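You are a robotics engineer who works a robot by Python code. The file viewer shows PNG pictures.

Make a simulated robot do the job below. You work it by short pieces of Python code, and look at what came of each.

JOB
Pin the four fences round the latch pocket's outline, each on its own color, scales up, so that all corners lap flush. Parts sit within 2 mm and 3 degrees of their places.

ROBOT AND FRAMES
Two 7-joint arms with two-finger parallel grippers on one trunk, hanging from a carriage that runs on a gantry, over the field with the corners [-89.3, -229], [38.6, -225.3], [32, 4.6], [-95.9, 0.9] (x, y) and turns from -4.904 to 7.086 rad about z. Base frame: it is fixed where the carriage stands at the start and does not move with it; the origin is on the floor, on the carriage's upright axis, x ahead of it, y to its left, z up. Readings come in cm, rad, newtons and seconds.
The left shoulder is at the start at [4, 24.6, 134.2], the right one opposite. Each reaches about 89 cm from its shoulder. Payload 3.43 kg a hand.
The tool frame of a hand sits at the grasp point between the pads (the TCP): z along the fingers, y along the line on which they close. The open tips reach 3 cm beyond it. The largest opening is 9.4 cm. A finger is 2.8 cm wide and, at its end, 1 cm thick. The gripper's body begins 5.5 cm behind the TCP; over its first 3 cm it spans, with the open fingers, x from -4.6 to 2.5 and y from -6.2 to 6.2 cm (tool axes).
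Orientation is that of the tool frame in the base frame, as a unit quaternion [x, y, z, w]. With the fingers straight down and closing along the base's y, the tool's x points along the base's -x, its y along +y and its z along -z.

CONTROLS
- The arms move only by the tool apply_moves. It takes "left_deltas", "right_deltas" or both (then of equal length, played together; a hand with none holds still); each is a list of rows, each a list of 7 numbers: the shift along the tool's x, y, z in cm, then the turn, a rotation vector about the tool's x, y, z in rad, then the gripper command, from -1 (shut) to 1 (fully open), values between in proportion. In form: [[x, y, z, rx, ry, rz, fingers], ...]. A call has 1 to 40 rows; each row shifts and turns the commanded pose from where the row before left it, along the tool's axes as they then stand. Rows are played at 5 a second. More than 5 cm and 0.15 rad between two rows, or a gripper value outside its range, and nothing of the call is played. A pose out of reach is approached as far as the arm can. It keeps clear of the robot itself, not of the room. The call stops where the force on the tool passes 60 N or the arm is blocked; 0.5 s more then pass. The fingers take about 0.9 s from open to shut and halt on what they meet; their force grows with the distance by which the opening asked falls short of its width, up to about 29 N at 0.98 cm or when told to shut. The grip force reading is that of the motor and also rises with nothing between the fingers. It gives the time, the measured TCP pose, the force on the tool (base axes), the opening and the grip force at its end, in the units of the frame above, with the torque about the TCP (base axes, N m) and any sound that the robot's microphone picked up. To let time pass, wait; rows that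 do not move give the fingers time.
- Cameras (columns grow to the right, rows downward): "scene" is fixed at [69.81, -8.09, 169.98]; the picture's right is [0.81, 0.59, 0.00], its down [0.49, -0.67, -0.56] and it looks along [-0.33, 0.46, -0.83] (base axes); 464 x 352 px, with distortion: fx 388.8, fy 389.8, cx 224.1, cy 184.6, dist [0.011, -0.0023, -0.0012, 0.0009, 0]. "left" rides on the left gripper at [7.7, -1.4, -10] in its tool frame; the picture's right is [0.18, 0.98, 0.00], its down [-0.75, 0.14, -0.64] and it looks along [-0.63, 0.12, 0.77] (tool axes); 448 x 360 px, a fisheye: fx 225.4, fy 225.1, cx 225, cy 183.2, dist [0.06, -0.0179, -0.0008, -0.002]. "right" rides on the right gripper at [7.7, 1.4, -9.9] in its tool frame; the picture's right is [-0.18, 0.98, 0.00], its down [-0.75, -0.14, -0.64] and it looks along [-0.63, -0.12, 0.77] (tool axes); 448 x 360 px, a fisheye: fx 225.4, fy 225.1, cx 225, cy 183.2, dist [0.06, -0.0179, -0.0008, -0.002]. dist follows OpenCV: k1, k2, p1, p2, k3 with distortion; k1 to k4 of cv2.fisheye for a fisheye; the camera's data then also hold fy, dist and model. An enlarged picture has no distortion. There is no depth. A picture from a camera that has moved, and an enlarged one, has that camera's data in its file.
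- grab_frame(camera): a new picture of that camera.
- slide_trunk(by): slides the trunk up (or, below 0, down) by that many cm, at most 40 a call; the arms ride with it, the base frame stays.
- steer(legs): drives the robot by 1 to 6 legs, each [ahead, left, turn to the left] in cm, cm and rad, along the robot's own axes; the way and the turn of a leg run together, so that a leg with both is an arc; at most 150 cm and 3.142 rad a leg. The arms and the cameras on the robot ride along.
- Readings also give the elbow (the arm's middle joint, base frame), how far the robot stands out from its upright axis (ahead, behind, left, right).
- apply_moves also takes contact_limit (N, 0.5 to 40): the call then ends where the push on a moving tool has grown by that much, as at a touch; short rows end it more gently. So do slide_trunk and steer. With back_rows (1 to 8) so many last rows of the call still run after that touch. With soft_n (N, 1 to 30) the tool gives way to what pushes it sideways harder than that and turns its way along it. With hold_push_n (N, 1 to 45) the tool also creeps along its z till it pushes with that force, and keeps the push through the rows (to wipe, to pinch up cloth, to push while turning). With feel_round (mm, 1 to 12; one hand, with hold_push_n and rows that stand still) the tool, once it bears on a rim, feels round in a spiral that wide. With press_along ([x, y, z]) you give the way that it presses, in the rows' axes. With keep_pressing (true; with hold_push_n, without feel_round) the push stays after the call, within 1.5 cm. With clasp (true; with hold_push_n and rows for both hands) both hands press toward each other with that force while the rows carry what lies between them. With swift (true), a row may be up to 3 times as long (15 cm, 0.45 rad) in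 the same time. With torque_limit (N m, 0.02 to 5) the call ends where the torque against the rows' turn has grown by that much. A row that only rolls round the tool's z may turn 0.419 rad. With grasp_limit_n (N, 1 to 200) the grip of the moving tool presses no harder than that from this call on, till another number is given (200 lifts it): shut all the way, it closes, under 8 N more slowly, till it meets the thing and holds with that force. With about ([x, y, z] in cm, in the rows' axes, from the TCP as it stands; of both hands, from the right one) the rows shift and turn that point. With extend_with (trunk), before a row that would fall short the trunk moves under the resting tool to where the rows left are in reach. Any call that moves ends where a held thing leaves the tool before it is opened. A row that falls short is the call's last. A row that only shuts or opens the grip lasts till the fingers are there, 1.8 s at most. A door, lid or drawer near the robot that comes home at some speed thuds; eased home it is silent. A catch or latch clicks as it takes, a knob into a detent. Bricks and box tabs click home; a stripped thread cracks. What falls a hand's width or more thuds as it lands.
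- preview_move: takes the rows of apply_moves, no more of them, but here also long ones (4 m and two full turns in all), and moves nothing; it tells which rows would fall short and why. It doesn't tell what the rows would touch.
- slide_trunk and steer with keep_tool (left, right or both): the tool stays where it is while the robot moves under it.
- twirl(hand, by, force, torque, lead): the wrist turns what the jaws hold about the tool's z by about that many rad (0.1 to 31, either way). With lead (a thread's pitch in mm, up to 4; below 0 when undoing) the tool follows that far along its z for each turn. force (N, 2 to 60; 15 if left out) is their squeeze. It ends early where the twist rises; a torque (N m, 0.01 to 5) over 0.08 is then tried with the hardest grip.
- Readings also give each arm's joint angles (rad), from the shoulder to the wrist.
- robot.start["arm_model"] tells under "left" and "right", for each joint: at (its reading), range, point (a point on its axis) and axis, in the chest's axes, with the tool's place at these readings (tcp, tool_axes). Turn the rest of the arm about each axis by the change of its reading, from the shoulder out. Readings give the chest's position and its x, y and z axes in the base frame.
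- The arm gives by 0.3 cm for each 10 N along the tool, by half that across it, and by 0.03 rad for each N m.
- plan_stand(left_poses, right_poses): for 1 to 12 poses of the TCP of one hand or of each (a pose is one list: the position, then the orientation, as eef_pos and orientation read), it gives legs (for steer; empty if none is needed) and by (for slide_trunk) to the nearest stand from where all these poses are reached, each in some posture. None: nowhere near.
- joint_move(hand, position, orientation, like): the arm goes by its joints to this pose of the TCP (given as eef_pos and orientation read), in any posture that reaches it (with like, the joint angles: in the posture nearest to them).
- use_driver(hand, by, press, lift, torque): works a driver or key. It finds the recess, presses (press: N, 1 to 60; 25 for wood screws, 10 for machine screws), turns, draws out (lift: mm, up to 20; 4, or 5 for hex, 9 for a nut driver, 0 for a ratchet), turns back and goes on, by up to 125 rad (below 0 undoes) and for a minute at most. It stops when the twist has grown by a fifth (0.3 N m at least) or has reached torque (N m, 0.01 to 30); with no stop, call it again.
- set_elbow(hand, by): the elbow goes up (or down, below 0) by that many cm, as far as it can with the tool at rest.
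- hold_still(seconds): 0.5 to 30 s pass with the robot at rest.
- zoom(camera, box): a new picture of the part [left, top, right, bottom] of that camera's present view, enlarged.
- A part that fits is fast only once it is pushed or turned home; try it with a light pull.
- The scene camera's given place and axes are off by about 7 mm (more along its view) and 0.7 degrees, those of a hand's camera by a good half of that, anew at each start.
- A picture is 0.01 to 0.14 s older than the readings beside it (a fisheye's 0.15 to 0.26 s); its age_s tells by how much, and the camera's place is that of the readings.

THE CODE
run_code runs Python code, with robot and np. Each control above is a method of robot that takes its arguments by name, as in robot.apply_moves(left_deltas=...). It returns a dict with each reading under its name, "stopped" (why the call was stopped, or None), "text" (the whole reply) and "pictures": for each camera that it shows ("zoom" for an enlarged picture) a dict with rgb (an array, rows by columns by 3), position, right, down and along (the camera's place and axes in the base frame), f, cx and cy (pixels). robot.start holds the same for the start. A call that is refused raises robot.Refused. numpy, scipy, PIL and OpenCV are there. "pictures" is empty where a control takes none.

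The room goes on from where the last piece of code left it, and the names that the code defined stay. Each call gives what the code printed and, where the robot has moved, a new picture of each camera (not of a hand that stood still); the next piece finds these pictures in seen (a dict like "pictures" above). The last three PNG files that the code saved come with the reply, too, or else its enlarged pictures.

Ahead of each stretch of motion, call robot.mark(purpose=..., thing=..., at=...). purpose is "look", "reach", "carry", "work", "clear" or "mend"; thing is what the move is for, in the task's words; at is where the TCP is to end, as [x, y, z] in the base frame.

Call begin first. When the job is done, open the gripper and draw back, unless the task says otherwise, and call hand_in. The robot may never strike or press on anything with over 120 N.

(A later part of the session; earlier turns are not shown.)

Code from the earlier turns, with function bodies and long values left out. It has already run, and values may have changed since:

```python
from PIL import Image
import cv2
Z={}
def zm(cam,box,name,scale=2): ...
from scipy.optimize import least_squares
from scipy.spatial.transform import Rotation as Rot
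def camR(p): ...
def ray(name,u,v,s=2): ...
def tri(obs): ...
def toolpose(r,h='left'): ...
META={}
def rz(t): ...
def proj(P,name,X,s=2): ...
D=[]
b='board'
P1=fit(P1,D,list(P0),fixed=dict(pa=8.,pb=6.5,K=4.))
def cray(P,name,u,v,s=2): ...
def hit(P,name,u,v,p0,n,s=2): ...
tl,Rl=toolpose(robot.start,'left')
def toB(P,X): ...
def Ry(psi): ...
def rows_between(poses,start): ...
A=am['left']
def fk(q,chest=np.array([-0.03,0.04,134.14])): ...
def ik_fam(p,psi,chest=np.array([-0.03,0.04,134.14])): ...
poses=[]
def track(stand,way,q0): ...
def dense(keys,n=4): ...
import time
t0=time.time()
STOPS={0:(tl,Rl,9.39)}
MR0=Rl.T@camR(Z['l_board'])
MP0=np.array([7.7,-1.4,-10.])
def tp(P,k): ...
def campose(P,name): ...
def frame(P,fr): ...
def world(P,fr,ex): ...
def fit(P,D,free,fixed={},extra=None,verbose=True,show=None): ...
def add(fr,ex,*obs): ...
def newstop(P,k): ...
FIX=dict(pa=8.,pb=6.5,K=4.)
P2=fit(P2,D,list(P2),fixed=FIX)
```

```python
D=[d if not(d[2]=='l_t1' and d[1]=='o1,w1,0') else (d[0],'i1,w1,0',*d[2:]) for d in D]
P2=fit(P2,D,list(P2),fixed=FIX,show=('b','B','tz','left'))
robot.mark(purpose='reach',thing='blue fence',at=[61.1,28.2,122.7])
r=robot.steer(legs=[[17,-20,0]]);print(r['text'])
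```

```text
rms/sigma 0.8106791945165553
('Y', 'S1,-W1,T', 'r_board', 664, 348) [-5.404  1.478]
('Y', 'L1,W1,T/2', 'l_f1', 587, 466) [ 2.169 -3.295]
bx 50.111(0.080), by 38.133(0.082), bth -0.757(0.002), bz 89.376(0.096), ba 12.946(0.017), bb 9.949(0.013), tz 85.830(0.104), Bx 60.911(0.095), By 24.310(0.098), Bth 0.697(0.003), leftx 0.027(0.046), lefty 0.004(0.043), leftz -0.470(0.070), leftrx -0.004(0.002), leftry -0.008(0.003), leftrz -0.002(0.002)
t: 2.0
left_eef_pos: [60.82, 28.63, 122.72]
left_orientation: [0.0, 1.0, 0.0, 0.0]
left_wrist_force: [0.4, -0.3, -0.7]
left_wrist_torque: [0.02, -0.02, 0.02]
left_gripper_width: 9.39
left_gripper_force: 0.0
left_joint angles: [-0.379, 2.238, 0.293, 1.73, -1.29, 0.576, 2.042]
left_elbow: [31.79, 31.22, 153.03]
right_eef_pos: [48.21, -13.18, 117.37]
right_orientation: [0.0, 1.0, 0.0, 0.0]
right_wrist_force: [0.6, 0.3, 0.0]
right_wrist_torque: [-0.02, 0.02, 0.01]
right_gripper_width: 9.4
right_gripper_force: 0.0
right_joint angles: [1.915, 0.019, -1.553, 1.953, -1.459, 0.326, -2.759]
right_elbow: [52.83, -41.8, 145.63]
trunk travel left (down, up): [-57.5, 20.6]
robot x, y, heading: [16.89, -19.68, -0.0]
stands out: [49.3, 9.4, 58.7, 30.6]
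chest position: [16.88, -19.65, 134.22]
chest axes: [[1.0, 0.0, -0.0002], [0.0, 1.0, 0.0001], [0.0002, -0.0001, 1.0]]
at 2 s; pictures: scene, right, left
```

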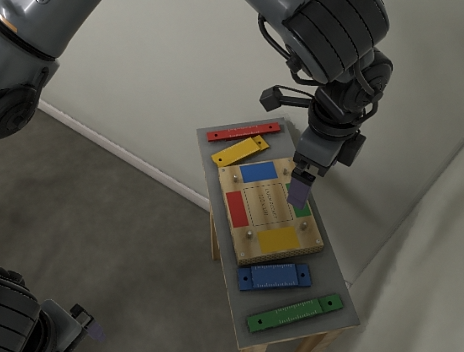

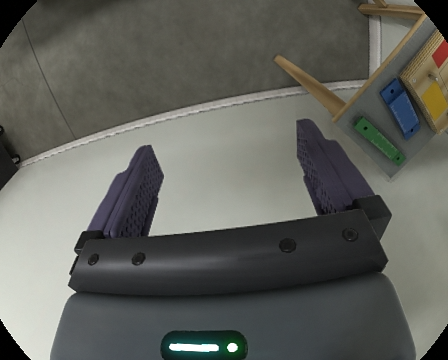

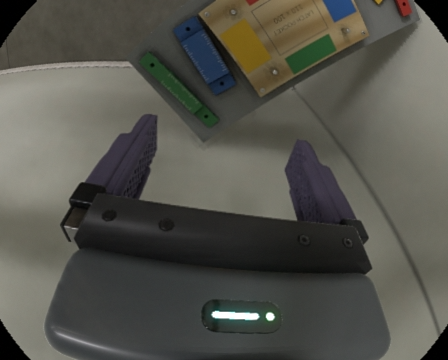

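```python
from scipy import ndimage as ndi
def regstop(P,k,r):
    p,R=toolpose(r);STOPS[k]=(p,R,r['left_gripper_width']);newstop(P,k)
RAW={c:robot.start['pictures'][c] for c in ['scene','left','right']}
def rawpx(P,cam,k,X):
    Z['_']=RAW[cam];META['_']=dict(cam=cam,stop=k);o,R=campose(P,'_');q=(np.array(X)-o)@R;p=RAW[cam]
    K=np.array([[p['f'],0,p['cx']],[0,p['fy'],p['cy']],[0,0,1]])
    if cam=='scene': return cv2.projectPoints(q.reshape(-1,1,3),np.zeros(3),np.zeros(3),K,p['dist'])[0].reshape(-1,2)
    return cv2.fisheye.projectPoints(q.reshape(-1,1,3),np.zeros(3),np.zeros(3),K,p['dist'])[0].reshape(-1,2)
def shot(P,cam,k,name,X,pad=6,save=False):
    uv=rawpx(P,cam,k,X);H,W=RAW[cam]['rgb'].shape[:2]
    box=[int(max(0,uv[:,0].min()-pad)),int(max(0,uv[:,1].min()-pad)),int(min(W,uv[:,0].max()+pad)),int(min(H,uv[:,1].max()+pad))]
    p=robot.zoom(camera=cam,box=box)['pictures']['zoom'];Z[name]=p;META[name]=dict(cam=cam,stop=k)
    if save: Image.fromarray(p['rgb']).resize((p['rgb'].shape[1]*2,p['rgb'].shape[0]*2),Image.BICUBIC).save(name+'.png')
    return p
def box3(P,fr,xs,ys,z='0'): return np.array([world(P,fr,f'{x},{y},{z}') for x in xs for y in ys])
def rect(P,name,fr,c,hx,hy,ppc=50):
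    o,R=frame(P,fr);xs=np.arange(-int(hx*ppc),int(hx*ppc)+1)/ppc;ys=np.arange(-int(hy*ppc),int(hy*ppc)+1)/ppc
    G=np.stack([*np.meshgrid(xs+c[0],ys+c[1]),np.full((len(ys),len(xs)),c[2])],-1)
    uv=proj(P,name,G@R.T+o,s=1).astype(np.float32);im=Z[name]['rgb'].astype(np.float32)
    ok=(uv[...,0]>1)&(uv[...,1]>1)&(uv[...,0]<im.shape[1]-2)&(uv[...,1]<im.shape[0]-2)
    return cv2.remap(im,uv[...,0],uv[...,1],cv2.INTER_CUBIC),ok,xs,ys
CORN=[(f'{sa}{e}',f'{sb}w1',(-1 if e=='o1' else 1)*(1 if sa=='' else -1),(-1 if sb=='' else 1)) for sa in ['','-'] for e in ['i1','o1'] for sb in ['','-']]+\
     [(f'{sa}w2',f'{sb}{e}',(-1 if sa=='' else 1),(-1 if e=='o2' else 1)*(1 if sb=='' else -1)) for sb in ['','-'] for e in ['i2','o2'] for sa in ['','-']]
def edge1(prof,xs):
    a=prof[:4].mean(0);b_=prof[-4:].mean(0);d=b_-a;t=(prof-a)@d/(d@d+1e-9)
    i=np.argmin([np.sum(t[:j]**2)+np.sum((1-t[j:])**2) for j in range(1,len(t))])
    if i<3 or i>len(t)-5 or abs(t[i+1]-t[i])<.02: return None,0
    return xs[i]+(0.5-t[i])/(t[i+1]-t[i])*(xs[1]-xs[0]),np.linalg.norm(d)
def corners(P,name,sig=.8):
    out=[]
    for ex,ey,sx,sy in CORN:
        c=np.array(eval(f'{ex},{ey},0',{},P),float);good=True
        for it,h in enumerate([.45,.25,.22]):
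            im,ok,xs,ys=rect(P,name,'board',c,1.3,1.3);est=[]
            for ax,s in [(0,sy),(1,sx)]:
                I=im if ax==0 else im.transpose(1,0,2);O=ok if ax==0 else ok.T;m=np.abs(xs)<h;es=[]
                for lo,hi in [(.45,.7),(.7,.95),(.95,1.2)]:
                    rr=(ys*s>lo)&(ys*s<hi)
                    if not O[rr][:,m].all(): good=False;break
                    e,cn=edge1(I[rr][:,m].mean(0),xs[m])
                    if e is None or cn<18: good=False;break
                    es.append(e)
                if not good or np.ptp(es)>.035: good=False;break
                est.append(np.mean(es))
            if not good: break
            c[:2]+=est
        if good:
            o,R=frame(P,'board');out.append(('board',f'{ex},{ey},0',name,*proj(P,name,o+R@c),sig))
    return out
def ticks(P,name,fr,W,sig=.8,rng_=.7):
    out=[];w=P[W];ppc=50
    im,ok,xs,ys=rect(P,name,fr,[0,0,P['T']],4.3+rng_,w+rng_)
    g=im.min(2) ;g=g-ndi.grey_opening(g,size=(1,15));g=g*ndi.binary_erosion(ok,iterations=8)
    tx=np.arange(-int(4.3*ppc),int(4.3*ppc)+1)/ppc;ty=np.arange(-int(w*ppc),int(w*ppc)+1)/ppc;Tm=np.zeros((len(ty),len(tx)),np.float32)
    for i in range(17):
        L=.78 if i%4==0 else .48
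        Tm+=np.exp(-((tx-(i*.5-4))/.06)**2)[None]*((np.abs(ty)>w-L)&(np.abs(ty)<w-.07))[:,None]
    cc=cv2.matchTemplate(g.astype(np.float32),Tm-Tm.mean(),cv2.TM_CCORR);j,i=np.unravel_index(cc.argmax(),cc.shape)
    dx=xs[i]-tx[0];dy=ys[j]-ty[0];o,R=frame(P,fr)
    for s in [-1,1]:
        for k in range(17):
            L=.78 if k%4==0 else .48;cx=k*.5-4+dx;cy=s*(w-(L+.07)/2)+dy
            mx=np.abs(xs-cx)<.2;my=np.abs(ys-cy)<L/2+.17;G=g[my][:,mx]
            if not ndi.binary_erosion(ok,iterations=8)[my][:,mx].all() or G.max()<14: continue
            px=G.mean(0);px=np.clip(px-.4*px.max(),0,None);x=(px*xs[mx]).sum()/px.sum()
            py=G[:,np.abs(xs[mx]-x)<.05].mean(1);on=np.where(py>.5*np.percentile(py,75))[0]
            ln=(on[-1]-on[0]+1)/ppc
            if abs(ln-(L-.07))>.09 or len(on)<on[-1]-on[0]-1: continue
            y=(ys[my][on[0]]+ys[my][on[-1]])/2
            out.append((fr,f'{(k*.5-4)/4}*K,{s}*({W}-{"KC" if k%4==0 else "KS"}),T',name,*proj(P,name,o+R@np.array([x,y,P['T']])),sig*2))
    return out,(round(dx,2),round(dy,2))
def overlay(P,name,obs=[],frs=[],fn=None):
    p=Z[name];im=cv2.resize(p['rgb'],None,fx=2,fy=2,interpolation=cv2.INTER_CUBIC);im=np.clip(im*1.4,0,255).astype(np.uint8)
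    def poly(X,col):
        cv2.polylines(im,[np.round(proj(P,name,np.array(X))*16).astype(np.int32)],True,col,1,cv2.LINE_AA,4)
    def circ(fr,c,r,col):
        o,R=frame(P,fr);t=np.linspace(0,6.283,30);poly((np.array(c)+np.c_[r*np.cos(t),r*np.sin(t),0*t])@R.T+o,col)
    for fr in frs:
        if fr=='board':
            for a in [-8,8]:
                for c in [-6.5,6.5]: circ(fr,[a,c,P['ph']],.26,(255,0,255));circ(fr,[a,c,0],.4,(255,0,255))
        else:
            k=[c for c in fr if c in 'BGYR'][0];h=6.5 if k in 'BY' else 8;T=P['T']
            circ(fr,[-h,0,T/2 if k=='B' else T],.475,(0,255,255));circ(fr,[h,0,T if k=='R' else T/2],.475,(0,255,255))
    for d in obs:
        if d[2]==name: cv2.circle(im,(int(d[3]*16),int(d[4]*16)),32,(0,255,0),1,cv2.LINE_AA,4)
    Image.fromarray(im).save(fn or name+'_o.png')
P3=dict(P2,KC=.425,KS=.275);regstop(P3,1,r)
print(STOPS[1][1].T@(r['pictures']['left']['position']-STOPS[1][0]) if 'left' in r['pictures'] else STOPS[1][1].T@(seen['left']['position']-STOPS[1][0]))
shot(P3,'left',1,'l1_b',box3(P3,'board',[-7,13],[-10,10]))
shot(P3,'left',1,'l1_f',np.r_[box3(P3,'B',[-8,8],[-3,3]),box3(P3,'G',[-10,10],[-2,2])])
new=corners(P3,'l1_b')
for fr,W in [('B','W1'),('G','W2')]:
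    t,dd=ticks(P3,'l1_f',fr,W);print(fr,len(t),dd);new+=t
overlay(P3,'l1_b',new,['board']);overlay(P3,'l1_f',new,['B','G']);print(len(new))
```

```text
[ 7.63 -1.19 -9.81]
B 34 (np.float64(-0.12), np.float64(0.24))
G 34 (np.float64(-0.08), np.float64(0.26))
79
at 2 s; pictures: l1_b_o.png, l1_f_o.png
```

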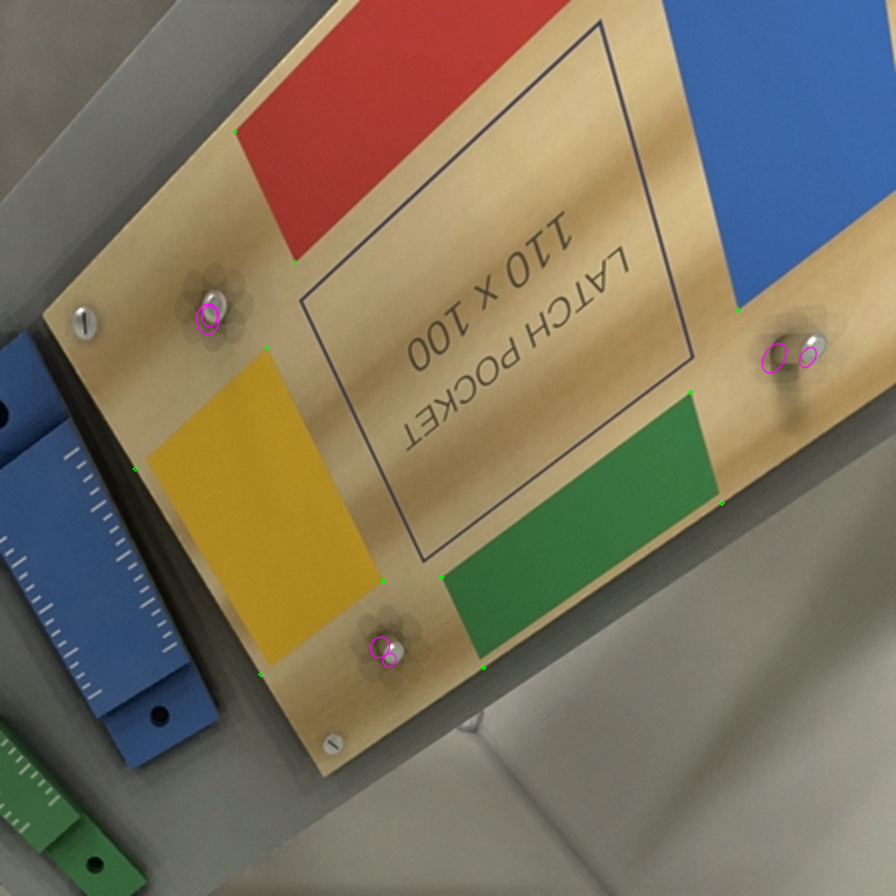

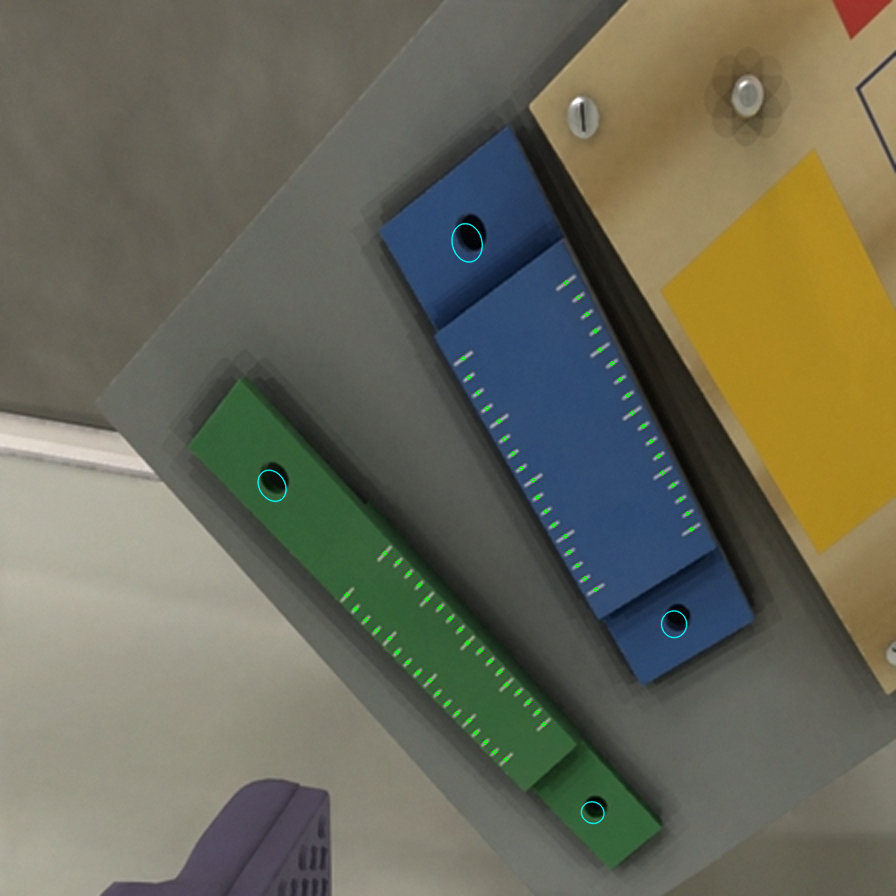

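```python
import inspect
def corners(P,name,sig=.8,hs=(.22,.2),inner=False):
    out=[]
    for ex,ey,sx,sy in CORN:
        if inner and ('o' in ex or 'o' in ey): continue
        c=np.array(eval(f'{ex},{ey},0',{},P),float);good=True
        for h in hs:
            im,ok,xs,ys=rect(P,name,'board',c,1.3,1.3);est=[]
            for ax,s in [(0,sy),(1,sx)]:
                I=im if ax==0 else im.transpose(1,0,2);O=ok if ax==0 else ok.T;m=np.abs(xs)<h;es=[]
                for lo,hi in [(.35,.6),(.6,.85),(.85,1.1)]:
                    rr=(ys*s>lo)&(ys*s<hi)
                    if not O[rr][:,m].all(): good=False;break
                    e,cn=edge1(I[rr][:,m].mean(0),xs[m])
                    if e is None or cn<18: good=False;break
                    es.append(e)
                if not good or np.ptp(es)>.035: good=False;break
                est.append(np.mean(es))
            if not good: break
            c[:2]+=est
        if good:
            o,R=frame(P,'board');out.append(('board',f'{ex},{ey},0',name,*proj(P,name,o+R@c),sig))
    return out
WID=dict(B='W1',Y='W1',G='W2',R='W2')
D=[d for d in D if 'KL' not in d[1]]
for n,fr in [('s_f1','B'),('s_f3','G'),('s_f2','Y'),('s_f2','R'),('l_f1','Y'),('l_f1','R'),('l1_f','B'),('l1_f','G')]:
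    t,dd=ticks(P3,n,fr,WID[fr]);print(n,fr,len(t),dd);D+=t
D+=corners(P3,'l1_b',hs=(.45,.25,.2),inner=True)
for n in ['s_b1','s_b2','s_b3','l_b1','l_b2']:
    c=corners(P3,n);ks={(eval(d[1],{},P3),n) for d in c}
    D=[d for d in D if not(d[0]=='board' and (eval(d[1],{},P3),d[2]) in ks)]+c;print(n,len(c))
add(b,'pa,-pb,ph',('l1_f',749,95));add(b,'pa,pb,ph',('l1_b',395,652));add(b,'-pa,pb,ph',('l1_b',816,344))
add('B','-pb,0,T/2',('l1_f',470,232));add('B','pb,0,T/2',('l1_f',677,617));add('G','-pa,0,T',('l1_f',273,477));add('G','pa,0,T/2',('l1_f',595,807))
FIX['KL']=.78
t0=time.time();P3=fit(P3,D,list(P3),fixed=FIX);print(time.time()-t0)
```

```text
s_f1 B 34 (np.float64(0.02), np.float64(0.0))
s_f3 G 34 (np.float64(0.02), np.float64(0.0))
s_f2 Y 34 (np.float64(0.0), np.float64(0.06))
s_f2 R 34 (np.float64(0.0), np.float64(0.04))
l_f1 Y 34 (np.float64(-0.02), np.float64(0.0))
l_f1 R 33 (np.float64(0.0), np.float64(0.0))
l1_f B 34 (np.float64(-0.12), np.float64(0.24))
l1_f G 34 (np.float64(-0.08), np.float64(0.26))
s_b1 6
s_b2 8
s_b3 4
l_b1 9
l_b2 6
rms/sigma 0.5694124740465258
('G', '-L2,W2,T', 's_f3', 25, 425) [ 0.781 -3.554]
('G', '-L2,-W2,T', 'l_b2', 177, 556) [-1.966  3.169]
('Y', 'S1,-W1,T', 'r_board', 664, 348) [-4.681  1.175]
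('Y', 'L1,W1,T/2', 'l_f1', 587, 466) [ 1.734 -3.598]
bx 50.014(0.079), by 38.182(0.070), bth -0.757(0.002), bz 89.391(0.082), oa 5.348(0.011), ob 4.850(0.010), ph 2.325(0.020), i1 7.009(0.008), o1 12.492(0.012), w1 4.500(0.005), i2 5.803(0.007), o2 9.602(0.010), w2 4.999(0.006), ba 12.947(0.016), bb 9.949(0.013), tz 85.834(0.087), T 1.650(0.029), W1 2.443(0.006), W2 1.496(0.007), L1 7.969(0.010), L2 10.460(0.013), S1 4.955(0.011), S2 5.403(0.019), Bx 60.829(0.087), By 24.361(0.078), Bth 0.697(0.002), Gx 68.728(0.092), Gy 20.238(0.087), Gth 0.889(0.002), Yx 34.216(0.083), Yy 49.426(0.076), Yth 1.174(0.002), Rx 30.986(0.087), Ry 55.638(0.080), Rth 0.826(0.002), scenex -0.207(0.147), sceney -0.289(0.099), scenez -1.039(0.091), scenerx -0.006(0.001), scenery 0.007(0.001), scenerz -0.005(0.002), leftx 0.041(0.039), lefty 0.005(0.038), leftz -0.458(0.067), leftrx -0.005(0.002), leftry -0.008(0.002), leftrz -0.002(0.002), rightx -0.129(0.108), righty -0.202(0.142), rightz 0.235(0.135), rightrx 0.003(0.002), rightry 0.001(0.002), rightrz 0.001(0.002), fx 1.386(0.012), fy 0.079(0.019), fz 3.026(0.049), t0x -0.106(0.078), t0y 0.082(0.068), t0z 0.032(0.053), t0rx -0.001(0.002), t0ry -0.000(0.002), t0rz -0.000(0.001), KC 0.440(0.007), KS 0.293(0.007), t1x 0.119(0.080), t1y -0.067(0.067), t1z -0.017(0.053), t1rx 0.000(0.002), t1ry -0.001(0.002), t1rz -0.000(0.001)
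3.3445560932159424
at 2 s; pictures: none, as the robot has not moved
```

```python
P=P3
def deg(x): return float(np.degrees(x))
def tgt(P,k): return world(P,'board',dict(B='-pa,0,0',G='0,pb,0',Y='pa,0,0',R='0,-pb,0')[k])
CMD=[tp(P,1)[0].copy(),Ry(0),1.0]
for opt in [dict(B=(40,46.7),G=(51,-43.3),Y=(-112.6,46.7),R=(47.4,-43.3)),dict(B=(-140,-133.3),G=(-129,-223.3),Y=(-112.6,46.7),R=(47.4,-43.3))]:
    ps=[]
    for k in 'BGYR':
        a=world(P,k,'0,0,3.5');c=tgt(P,k)+[0,0,3.5];s0,s1=opt[k]
        ps+=[(np.r_[a[:2],98],Ry(s0),.2),(a,Ry(s0),.2),(np.r_[a[:2],98],Ry(s0),.2),(np.r_[c[:2],98],Ry(s1),.2),(c,Ry(s1),.2),(np.r_[c[:2],98],Ry(s1),.2)]
    try: print(robot.preview_move(left_deltas=rows_between(ps,CMD[:2]))['text'])
    except robot.Refused as e: print('refused',e)
```

```text
left hand would fall short: row 2, 7, 8, 9 (row 2: joint 1, 7 at its end (1 is at the shoulder); short by 2.5 cm and 0.0 rad; another posture of the arm reaches the last pose; with extend_with the robot looks for a place from which the rows are in reach)
left hand would fall short: row 8, 9 (row 8: joint 1, 2 at its end (1 is at the shoulder); short by 5.2 cm and 0.0 rad; another posture of the arm reaches the last pose; with extend_with the robot looks for a place from which the rows are in reach)
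at 2 s; pictures: scene
```

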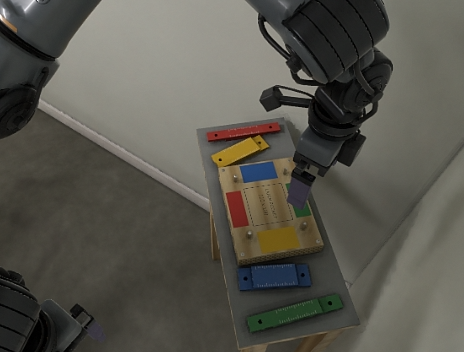

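```python
for dz in [6,10,15,20]:
  for opt in [dict(B=(40,46.7),G=(51,-43.3),Y=(-112.6,46.7),R=(47.4,-43.3)),dict(B=(-140,-133.3),G=(-129,-223.3),Y=(-112.6,46.7),R=(47.4,-43.3))]:
    ps=[]
    for k in 'BGYR':
        a=world(P,k,'0,0,3.5')+[0,0,dz];c=tgt(P,k)+[0,0,3.5+dz];s0,s1=opt[k];h=98+dz
        ps+=[(np.r_[a[:2],h],Ry(s0),.2),(a,Ry(s0),.2),(np.r_[a[:2],h],Ry(s0),.2),(np.r_[c[:2],h],Ry(s1),.2),(c,Ry(s1),.2),(np.r_[c[:2],h],Ry(s1),.2)]
    try: print(dz,opt['B'],robot.preview_move(left_deltas=rows_between(ps,CMD[:2]))['text'])
    except robot.Refused as e: print('refused',e)
```

```text
6 (40, 46.7) left hand would fall short: row 7, 8, 9 (row 7: joint 1, 7 at its end (1 is at the shoulder); short by 4.9 cm and 0.017 rad; another posture of the arm reaches the last pose; with extend_with the robot looks for a place from which the rows are in reach)
6 (-140, -133.3) every row is in reach
10 (40, 46.7) left hand would fall short: row 7, 8, 9 (row 7: joint 1, 7 at its end (1 is at the shoulder); short by 3.4 cm and 0.017 rad; another posture of the arm reaches the last pose; with extend_with the robot looks for a place from which the rows are in reach)
10 (-140, -133.3) every row is in reach
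15 (40, 46.7) left hand would fall short: row 8, 9 (row 8: joint 1, 5, 7 at its end (1 is at the shoulder); short by 8.7 cm and 0.017 rad; another posture of the arm reaches the last pose; with extend_with the robot looks for a place from which the rows are in reach)
15 (-140, -133.3) every row is in reach
20 (40, 46.7) left hand would fall short: row 7, 8, 9 (row 7: joint 5, 7 at its end (1 is at the shoulder); short by 1.1 cm and 0.0 rad; another posture of the arm reaches the last pose; with extend_with the robot looks for a place from which the rows are in reach)
20 (-140, -133.3) every row is in reach
at 2 s; pictures: scene
```

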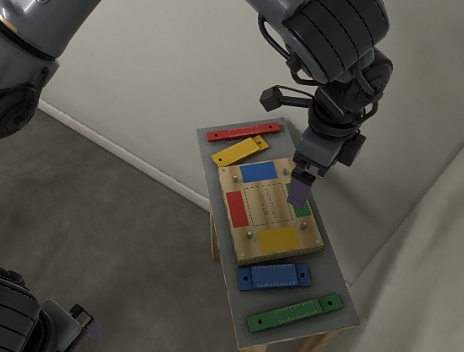

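```python
from scipy.interpolate import PchipInterpolator
CMD=dict(p=tp(P,1)[0].copy(),psi=0.,g=1.)
def gw(w): return float(np.clip(2*w/9.4-1,-1,1))
def plan(way,vmax=3.6,wmax=.14,ease=2):
    K=np.array([[*CMD['p'],CMD['psi'],CMD['g']]]+[[*p,s,g] for p,s,g in way],float)
    d=np.maximum(np.linalg.norm(np.diff(K[:,:3],axis=0),axis=1)/vmax,np.abs(np.radians(np.diff(K[:,3])))/wmax)+1e-3
    f=PchipInterpolator(np.r_[0,np.cumsum(d)],K);S=f(np.linspace(0,d.sum(),600))
    c=np.r_[0,np.cumsum(np.maximum(np.linalg.norm(np.diff(S[:,:3],axis=0),axis=1)/vmax,np.abs(np.radians(np.diff(S[:,3])))/wmax)+1e-9)]
    n=1
    while True:
        v=np.minimum(1,np.minimum(np.arange(1,n+1),np.arange(n,0,-1))/(ease+.5))
        if v.sum()>=c[-1]: break
        n+=1
    u=np.cumsum(v)/v.sum()*c[-1];Q=np.stack([np.interp(u,c,S[:,i]) for i in range(5)],1)
    rows=rows_between([(q[:3],Ry(q[3]),float(np.clip(q[4],-1,1))) for q in Q],(CMD['p'],Ry(CMD['psi'])))
    return rows,Q
KEYS=['t','stopped','left_eef_pos','left_orientation','left_wrist_force','left_wrist_torque','left_gripper_width','left_gripper_force','left_joint angles','left_elbow','chest position']
def yaw(r): R=toolpose(r)[1];return deg(np.arctan2(-R[1,0],-R[0,0]))
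def brief(r):
    print({k:r.get(k) for k in KEYS},'yaw',round(yaw(r),2));print('  cmd',CMD)
    ex=[l for l in r['text'].split('\n') if not l.startswith(('t:','left_','right_','trunk','robot x','stands','chest'))]
    if ex: print('  ',ex)
def go(way,vmax=3.6,wmax=.14,ease=2,tail=0,check=True,**kw):
    rows,Q=plan(way,vmax,wmax,ease);rows+=[[0]*6+[rows[-1][6]]]*tail
    if check:
        t=robot.preview_move(left_deltas=rows)['text']
        if 'every row' not in t: raise Exception(t)
    r=robot.apply_moves(left_deltas=rows,**kw)
    CMD.update(p=Q[-1,:3].copy(),psi=float(Q[-1,3]),g=float(np.clip(Q[-1,4],-1,1)));print(len(rows),'rows');brief(r);return r
gB=world(P,'B','1.5,0,3.55');psiB=deg(P['Bth'])-180
robot.mark(purpose='reach',thing='blue fence',at=[float(x) for x in gB])
r=robot.slide_trunk(by=-10);CMD['p'][2]-=10;brief(r)
r=go([(np.r_[gB[:2],94.5],psiB,gw(5.35))])
```

```text
{'t': 3.7, 'stopped': None, 'left_eef_pos': [60.92, 28.63, 112.88], 'left_orientation': [0.0, 1.0, 0.0, 0.0], 'left_wrist_force': [0.8, 0.4, 0.0], 'left_wrist_torque': [0.01, 0.0, -0.08], 'left_gripper_width': 9.39, 'left_gripper_force': 0.1, 'left_joint angles': [-0.377, 2.238, 0.291, 1.731, -1.288, 0.576, 2.042], 'left_elbow': [31.88, 31.2, 143.29], 'chest position': [16.94, -19.63, 124.21]} yaw -0.0
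  cmd {'p': array([ 60.939,  28.563, 112.703]), 'psi': 0.0, 'g': 1.0}
20 rows
{'t': 8.8, 'stopped': None, 'left_eef_pos': [61.92, 25.46, 94.61], 'left_orientation': [0.939, 0.343, -0.002, 0.0], 'left_wrist_force': [-0.1, 0.5, 0.0], 'left_wrist_torque': [-0.02, 0.0, 0.03], 'left_gripper_width': 5.34, 'left_gripper_force': 0.0, 'left_joint angles': [-0.742, 2.349, 0.134, 1.813, -0.712, 0.37, -0.096], 'left_elbow': [39.36, 28.7, 139.85], 'chest position': [16.8, -19.69, 124.06]} yaw -139.87
  cmd {'p': array([61.979, 25.324, 94.5  ]), 'psi': -140.05882192718357, 'g': 0.13829787234042534}
   ["left joints allow a turn about the tool's z of: [2.967, -3.316]"]
at 9 s; pictures: scene, right, left
```

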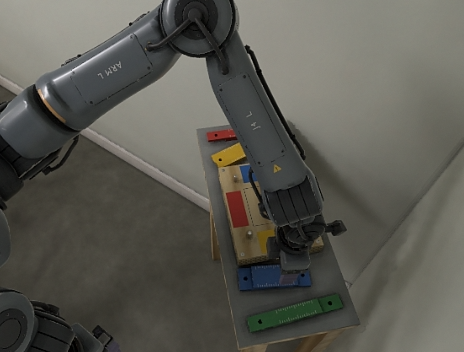

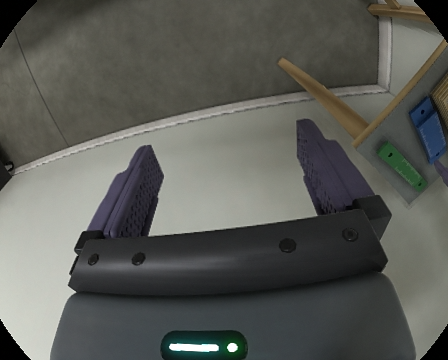

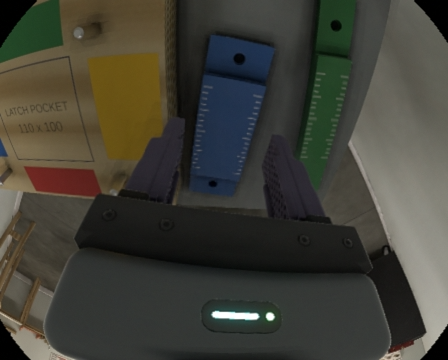

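```python
regstop(P,2,r)
print(STOPS[2][1].T@(r['pictures']['left']['position']-STOPS[2][0]))
def zbox(cam,k,name,box):
    p=robot.zoom(camera=cam,box=box)['pictures']['zoom'];Z[name]=p;META[name]=dict(cam=cam,stop=k)
zbox('left',2,'l2_f',[150,25,320,205]);zbox('left',2,'l2_b',[10,10,200,200]);zbox('left',2,'l2_g',[270,5,380,185])
new=[]
for n,fr in [('l2_f','B'),('l2_g','G')]:
    t,dd=ticks(P,n,fr,WID[fr]);print(n,fr,len(t),dd);new+=t
new+=corners(P,'l2_b',hs=(.45,.25,.2),inner=True)
D+=new
P=fit(P,D,list(P),fixed=FIX,show=('b','B','G','t','left','T','W','f'))
overlay(P,'l2_f',new,['B']);overlay(P,'l2_b',new,['board'])
def intool(P,k,fr,ex='0,0,0'):
    t,R=tp(P,k);o,Rf=frame(P,fr);x=R.T@Rf[:,0];return R.T@(world(P,fr,ex)-t),deg(np.arctan(x[1]/x[0]))
print(intool(P,2,'B','1.5,0,3.55'))
```

```text
Traceback (most recent call last):
  File "code22", line 3, in <module>
    print(STOPS[2][1].T@(r['pictures']['left']['position']-STOPS[2][0]))
                         ~~~~~~~~~~~~~^^^^^^^^
KeyError: 'left'
at 9 s; pictures: none, as the robot has not moved
```

```python
print(STOPS[2][1].T@(seen['left']['position']-STOPS[2][0]))
def zbox(cam,k,name,box):
    p=robot.zoom(camera=cam,box=box)['pictures']['zoom'];Z[name]=p;META[name]=dict(cam=cam,stop=k)
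zbox('left',2,'l2_f',[150,25,320,205]);zbox('left',2,'l2_b',[10,10,200,200]);zbox('left',2,'l2_g',[270,5,380,185])
new=[]
for n,fr in [('l2_f','B'),('l2_g','G')]:
    t,dd=ticks(P,n,fr,WID[fr]);print(n,fr,len(t),dd);new+=t
new+=corners(P,'l2_b',hs=(.45,.25,.2),inner=True)
D+=new
P=fit(P,D,list(P),fixed=FIX,show=('b','B','G','t','left','T','W','f'))
overlay(P,'l2_f',new,['B']);overlay(P,'l2_b',new,['board'])
def intool(P,k,fr,ex='0,0,0'):
    t,R=tp(P,k);o,Rf=frame(P,fr);x=R.T@Rf[:,0];return R.T@(world(P,fr,ex)-t),deg(np.arctan(x[1]/x[0]))
print(intool(P,2,'B','1.5,0,3.55'))
```

```text
[ 7.834 -1.5   -9.837]
l2_f B 34 (np.float64(0.04), np.float64(0.06))
l2_g G 34 (np.float64(0.06), np.float64(0.04))
rms/sigma 0.5306961623746076
('G', '-L2,-W2,T', 'l_b2', 177, 556) [-2.112  3.316]
('Y', 'S1,-W1,T', 'r_board', 664, 348) [-4.65   1.183]
('Y', 'L1,W1,T/2', 'l_f1', 587, 466) [ 1.724 -3.564]
bx 50.013(0.054), by 38.222(0.055), bth -0.757(0.002), bz 89.384(0.075), ba 12.948(0.016), bb 9.949(0.013), tz 85.831(0.081), T 1.653(0.029), W1 2.443(0.006), W2 1.496(0.007), Bx 60.831(0.054), By 24.398(0.055), Bth 0.697(0.002), Gx 68.731(0.057), Gy 20.277(0.060), Gth 0.889(0.002), leftx 0.026(0.035), lefty 0.013(0.030), leftz -0.454(0.064), leftrx -0.004(0.002), leftry -0.008(0.002), leftrz -0.002(0.001), fx 1.384(0.011), fy 0.075(0.018), fz 3.026(0.049), t0x -0.106(0.065), t0y 0.121(0.064), t0z 0.035(0.045), t0rx -0.001(0.001), t0ry -0.000(0.001), t0rz -0.000(0.001), t1x 0.121(0.070), t1y -0.034(0.057), t1z -0.007(0.045), t1rx 0.001(0.002), t1ry -0.001(0.002), t1rz -0.000(0.001), t2x -0.001(0.055), t2y -0.055(0.056), t2z -0.012(0.044), t2rx 0.001(0.002), t2ry 0.000(0.002), t2rz 0.001(0.001)
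(array([0.036, 0.086, 5.217]), 0.21908847412095142)
at 9 s; pictures: l2_f_o.png, l2_b_o.png
```

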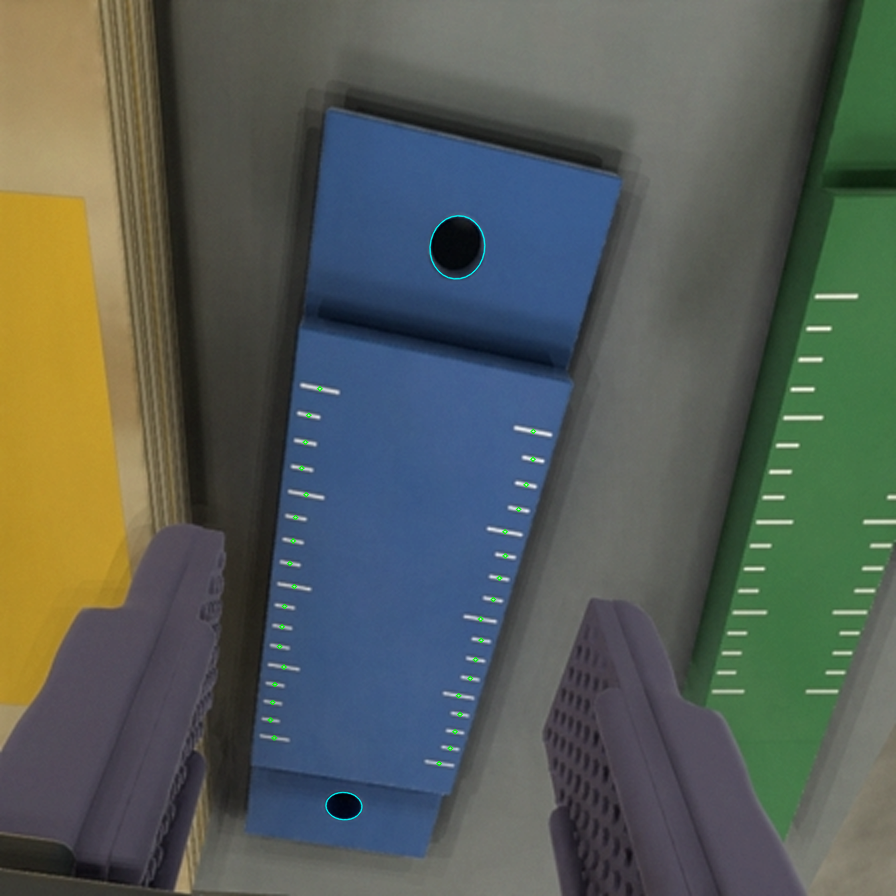

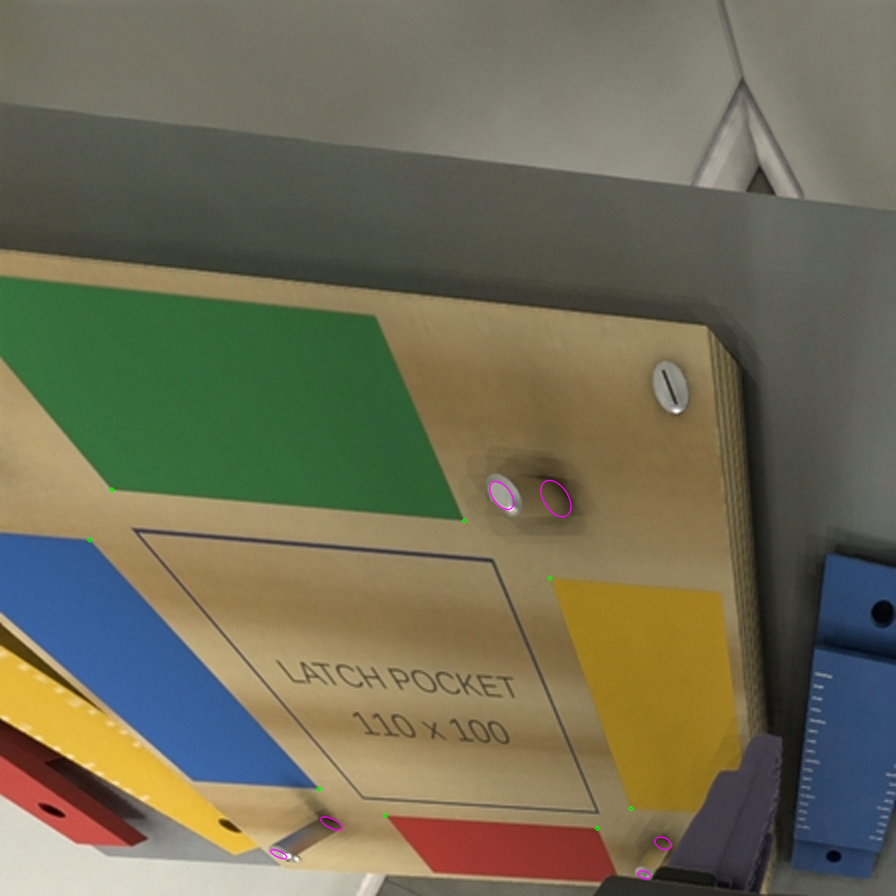

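```python
def aim(P,k,X,psi):
    t,R=tp(P,k);y=deg(np.arctan2(-R[1,0],-R[0,0]));dpsi=(psi-y+180)%360-180
    return CMD['p']+(np.array(X)-t),CMD['psi']+dpsi
def grip(g,n=1,**kw):
    r=robot.apply_moves(left_deltas=[[0,0,0,0,0,0,float(g)]]*n,**kw);CMD['g']=float(g);brief(r);return r
p,s=aim(P,2,world(P,'B','1.5,0,3.55'),deg(P['Bth'])-180)
r=go([(p+[0,0,3.2],s,CMD['g']),(p,s,CMD['g'])],vmax=.9,ease=1,contact_limit=8)
if not r['stopped']: r=grip(-1)
```

```text
7 rows
{'t': 11.3, 'stopped': None, 'left_eef_pos': [62.05, 25.33, 89.29], 'left_orientation': [0.941, 0.34, 0.0, 0.001], 'left_wrist_force': [0.2, 0.9, -0.3], 'left_wrist_torque': [-0.01, 0.0, 0.01], 'left_gripper_width': 5.34, 'left_gripper_force': 0.1, 'left_joint angles': [-0.899, 2.349, 0.168, 1.766, -0.635, 0.295, -0.091], 'left_elbow': [41.86, 28.55, 136.94], 'chest position': [16.8, -19.7, 124.06]} yaw -140.27
  cmd {'p': array([62.042, 25.279, 89.283]), 'psi': -140.27829679565565, 'g': 0.13829787234042534}
   ["left joints allow a turn about the tool's z of: [2.967, -3.316]"]
{'t': 12.3, 'stopped': None, 'left_eef_pos': [62.04, 25.33, 89.29], 'left_orientation': [0.941, 0.34, 0.0, 0.001], 'left_wrist_force': [0.0, 0.1, -0.4], 'left_wrist_torque': [-0.05, 0.03, 0.01], 'left_gripper_width': 4.94, 'left_gripper_force': 29.1, 'left_joint angles': [-0.899, 2.349, 0.168, 1.766, -0.635, 0.295, -0.091], 'left_elbow': [41.86, 28.55, 136.94], 'chest position': [16.8, -19.7, 124.06]} yaw -140.27
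  cmd {'p': array([62.042, 25.279, 89.283]), 'psi': -140.27829679565565, 'g': -1.0}
   ["left joints allow a turn about the tool's z of: [2.967, -3.316]"]
at 12 s; pictures: scene, left
```

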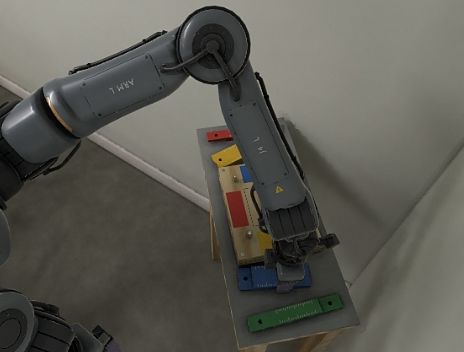

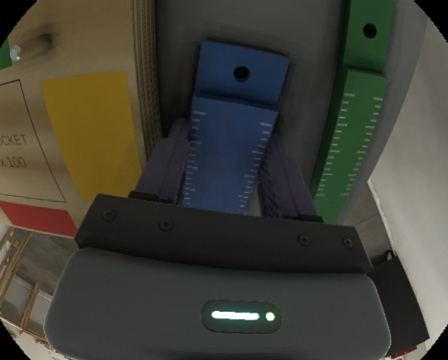

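```python
def inhand(P,f,s,x):
    P.update({f'h{f}s':s,f'h{f}x':x,f'h{f}y':0.,f'h{f}z':3.5,f'h{f}rx':0.,f'h{f}ry':0.,f'h{f}rz':0.});FIX[f'h{f}s']=s
def hprint(P,f): print('in hand',np.array([P[f'h{f}{k}'] for k in 'xyz']),np.degrees([P[f'h{f}r{k}'] for k in 'xyz']))
def hprior(Q):
    r=[]
    for f in 'BGYR':
        for h in [f'h{f}']:
            if h+'x' in Q: r+=[Q[h+'rx']/.01,Q[h+'ry']/.03,Q[h+'rz']/.02,Q[h+'y']/.2,(Q[h+'z']-3.5)/.3]
    return r
regstop(P,3,r);inhand(P,'B',1.,-1.5)
zbox('left',3,'l3_f',[165,30,310,215]);zbox('left',3,'l3_b',[5,20,170,230])
t,dd=ticks(P,'l3_f','hB3','W1');print(len(t),dd);new=t+corners(P,'l3_b',hs=(.45,.25,.2),inner=True)
P=fit(P,D+new,[k for k in P if k.startswith(('hB','t3'))],fixed=FIX,extra=hprior);hprint(P,'B')
overlay(P,'l3_f',new,['hB3'])
PUT=dict(B=('-pa,0,0',90),G=('0,pb,0',0),Y=('pa,0,0',-90),R=('0,-pb,0',0))
def putpose(P,f,lift,flip=0):
    # tool pose (level) that sets the held fence on its place, lift cm above the board
    th=P['bth']+np.radians(PUT[f][1]+flip);h='h'+f
    Rf=np.diag([P[h+'s'],-P[h+'s'],-1.])@Rot.from_rotvec([P[h+'rx'],P[h+'ry'],P[h+'rz']]).as_matrix()
    R=rz(th)@Rf.T;psi=deg(np.arctan2(-R[1,0],-R[0,0]))
    return world(P,'board',PUT[f][0])+[0,0,lift]-Ry(psi)@np.array([P[h+'x'],P[h+'y'],P[h+'z']]),psi
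print(putpose(P,'B',3.0),aim(P,3,*putpose(P,'B',3.0)))
```

```text
32 (np.float64(-0.04), np.float64(0.0))
rms/sigma 0.5151365966790243
('G', '-L2,-W2,T', 'l_b2', 177, 556) [-2.112  3.316]
('Y', 'S1,-W1,T', 'r_board', 664, 348) [-4.65   1.183]
('Y', 'L1,W1,T/2', 'l_f1', 587, 466) [ 1.724 -3.564]
t3x -0.031(0.036), t3y 0.004(0.023), t3z 0.066(0.042), t3rx 0.001(0.002), t3ry 0.001(0.002), t3rz 0.001(0.001), hBx -1.532(0.022), hBy -0.001(0.009), hBz 3.476(0.024), hBrx -0.001(0.004), hBry 0.004(0.004), hBrz 0.002(0.002)
in hand [-1.532 -0.001  3.476] [-0.085  0.217  0.103]
(array([45.251, 44.826, 95.86 ]), -133.46501634400988) (array([45.283, 44.771, 95.787]), -133.55795850276874)
at 12 s; pictures: l3_f_o.png
```

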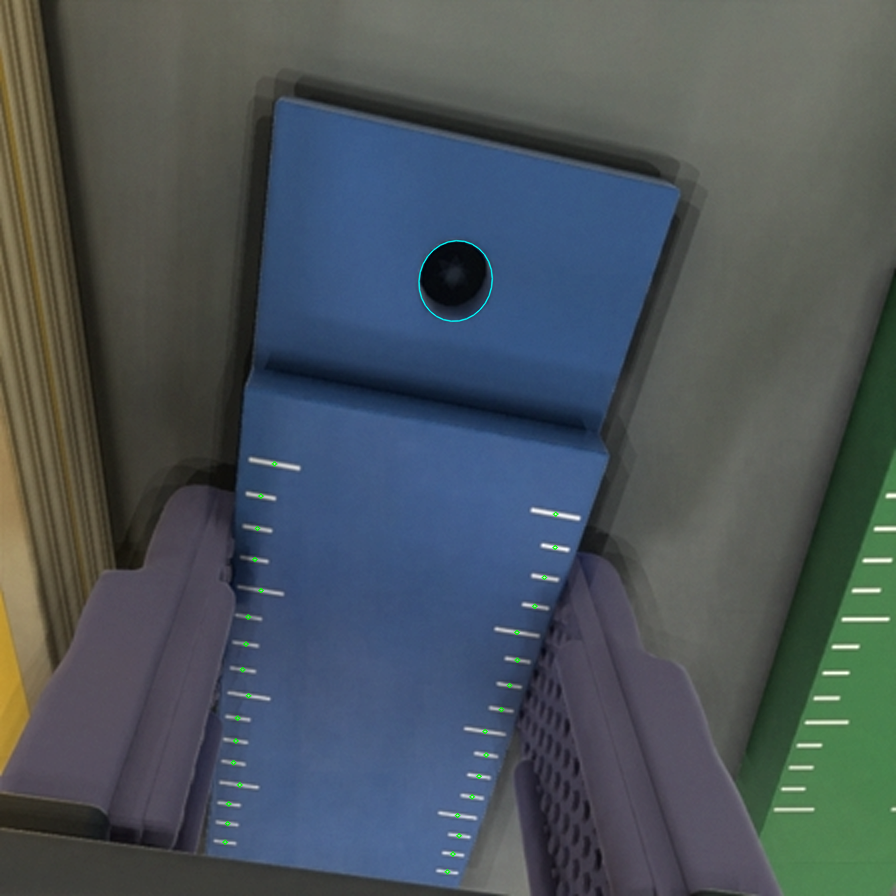

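```python
p,s=aim(P,3,*putpose(P,'B',3.0));c=CMD['p'].copy();s0=CMD['psi']
robot.mark(purpose='carry',thing='blue fence',at=[float(x) for x in p-[0,0,3]])
r=go([(c+[0,0,4.8],s0,-1),(np.r_[c[:2]+.15*(p-c)[:2],98.0],s0+.15*(s-s0),-1),(np.r_[c[:2]+.85*(p-c)[:2],98.0],s0+.85*(s-s0),-1),(p,s,-1)],vmax=3.0)
```

```text
13 rows
{'t': 15.3, 'stopped': None, 'left_eef_pos': [45.21, 44.9, 95.92], 'left_orientation': [0.92, 0.393, 0.001, 0.001], 'left_wrist_force': [-0.2, 0.3, -0.1], 'left_wrist_torque': [0.02, 0.02, 0.01], 'left_gripper_width': 4.94, 'left_gripper_force': 29.1, 'left_joint angles': [-0.052, 2.14, -0.714, 1.796, -0.712, 0.403, -0.553], 'left_elbow': [24.17, 34.43, 140.22], 'chest position': [16.8, -19.7, 124.07]} yaw -133.74
  cmd {'p': array([45.283, 44.771, 95.787]), 'psi': -133.55795850276874, 'g': -1.0}
   ["left joints allow a turn about the tool's z of: [2.793, -3.665]"]
at 15 s; pictures: scene, left
```

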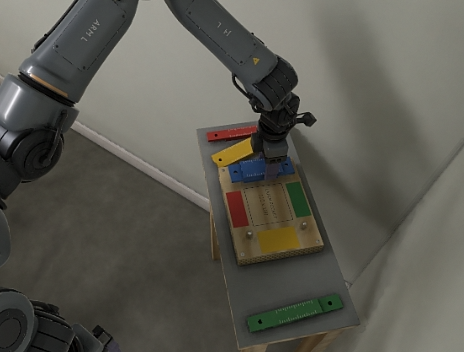

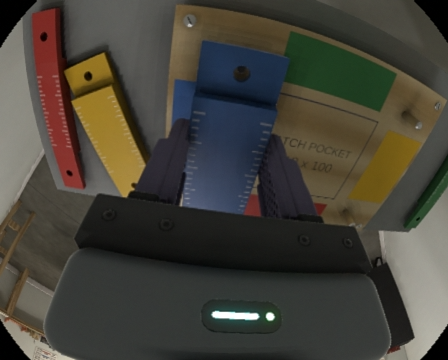

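```python
regstop(P,4,r)
zbox('left',4,'l4_f',[165,30,310,215]);zbox('left',4,'l4_b',[265,20,440,225]);zbox('left',4,'l4_y',[25,5,160,200])
zbox('scene',4,'s4',[220,140,305,200])
new=[]
for n,fr,W in [('l4_f','hB4','W1'),('s4','hB4','W1'),('l4_y','Y','W1'),('l4_y','R','W2')]:
    t,dd=ticks(P,n,fr,W);print(n,fr,len(t),dd);new+=t
for n in ['l4_b','l4_f']:
    c=corners(P,n,hs=(.3,.22,.2));print(n,[d[1] for d in c]);new+=c
D+=new
P=fit(P,D,list(P),fixed=FIX,extra=hprior,show=('b','hB','t4','left','Y','R'));hprint(P,'B')
def holes(P,f,k):
    h=6.5 if f in 'BY' else 8
    return [toB(P,world(P,f'h{f}{k}',f'{x},0,0')) for x in (-h,h)]
print(holes(P,'B',4))
for n in ['l4_f','l4_b','s4']: overlay(P,n,new,['hB4','board'])
```

```text
l4_f hB4 31 (np.float64(0.0), np.float64(0.0))
s4 hB4 21 (np.float64(-0.08), np.float64(-0.1))
l4_y Y 31 (np.float64(0.1), np.float64(0.02))
l4_y R 34 (np.float64(0.12), np.float64(0.06))
l4_b ['i1,w1,0', 'i1,-w1,0', 'o1,w1,0', 'o1,-w1,0', 'w2,i2,0', 'w2,o2,0', '-w2,o2,0', 'w2,-i2,0']
l4_f ['-o1,w1,0', '-w2,o2,0', 'w2,-i2,0']
rms/sigma 0.4811526447004173
('G', '-L2,W2,T', 's_f3', 25, 425) [ 0.88  -3.512]
('G', '-L2,-W2,T', 'l_b2', 177, 556) [-2.033  3.268]
('Y', 'S1,-W1,T', 'r_board', 664, 348) [-4.695  1.174]
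('Y', 'L1,W1,T/2', 'l_f1', 587, 466) [ 1.794 -3.581]
bx 50.025(0.042), by 38.243(0.045), bth -0.758(0.002), bz 89.398(0.071), ba 12.946(0.015), bb 9.949(0.013), Yx 34.238(0.049), Yy 49.499(0.056), Yth 1.174(0.002), Rx 31.015(0.056), Ry 55.714(0.061), Rth 0.825(0.002), leftx 0.024(0.032), lefty 0.024(0.026), leftz -0.438(0.061), leftrx -0.005(0.001), leftry -0.008(0.002), leftrz -0.002(0.001), hBx -1.524(0.026), hBy 0.003(0.013), hBz 3.473(0.068), hBrx -0.001(0.004), hBry 0.002(0.004), hBrz 0.001(0.002), t4x -0.004(0.044), t4y -0.038(0.046), t4z -0.064(0.039), t4rx 0.000(0.001), t4ry 0.002(0.001), t4rz 0.002(0.001)
in hand [-1.524  0.003  3.473] [-0.042  0.116  0.05 ]
[array([-8.063, -6.529,  2.999]), array([-8.033,  6.471,  2.972])]
at 15 s; pictures: l4_f_o.png, l4_b_o.png, s4_o.png
```

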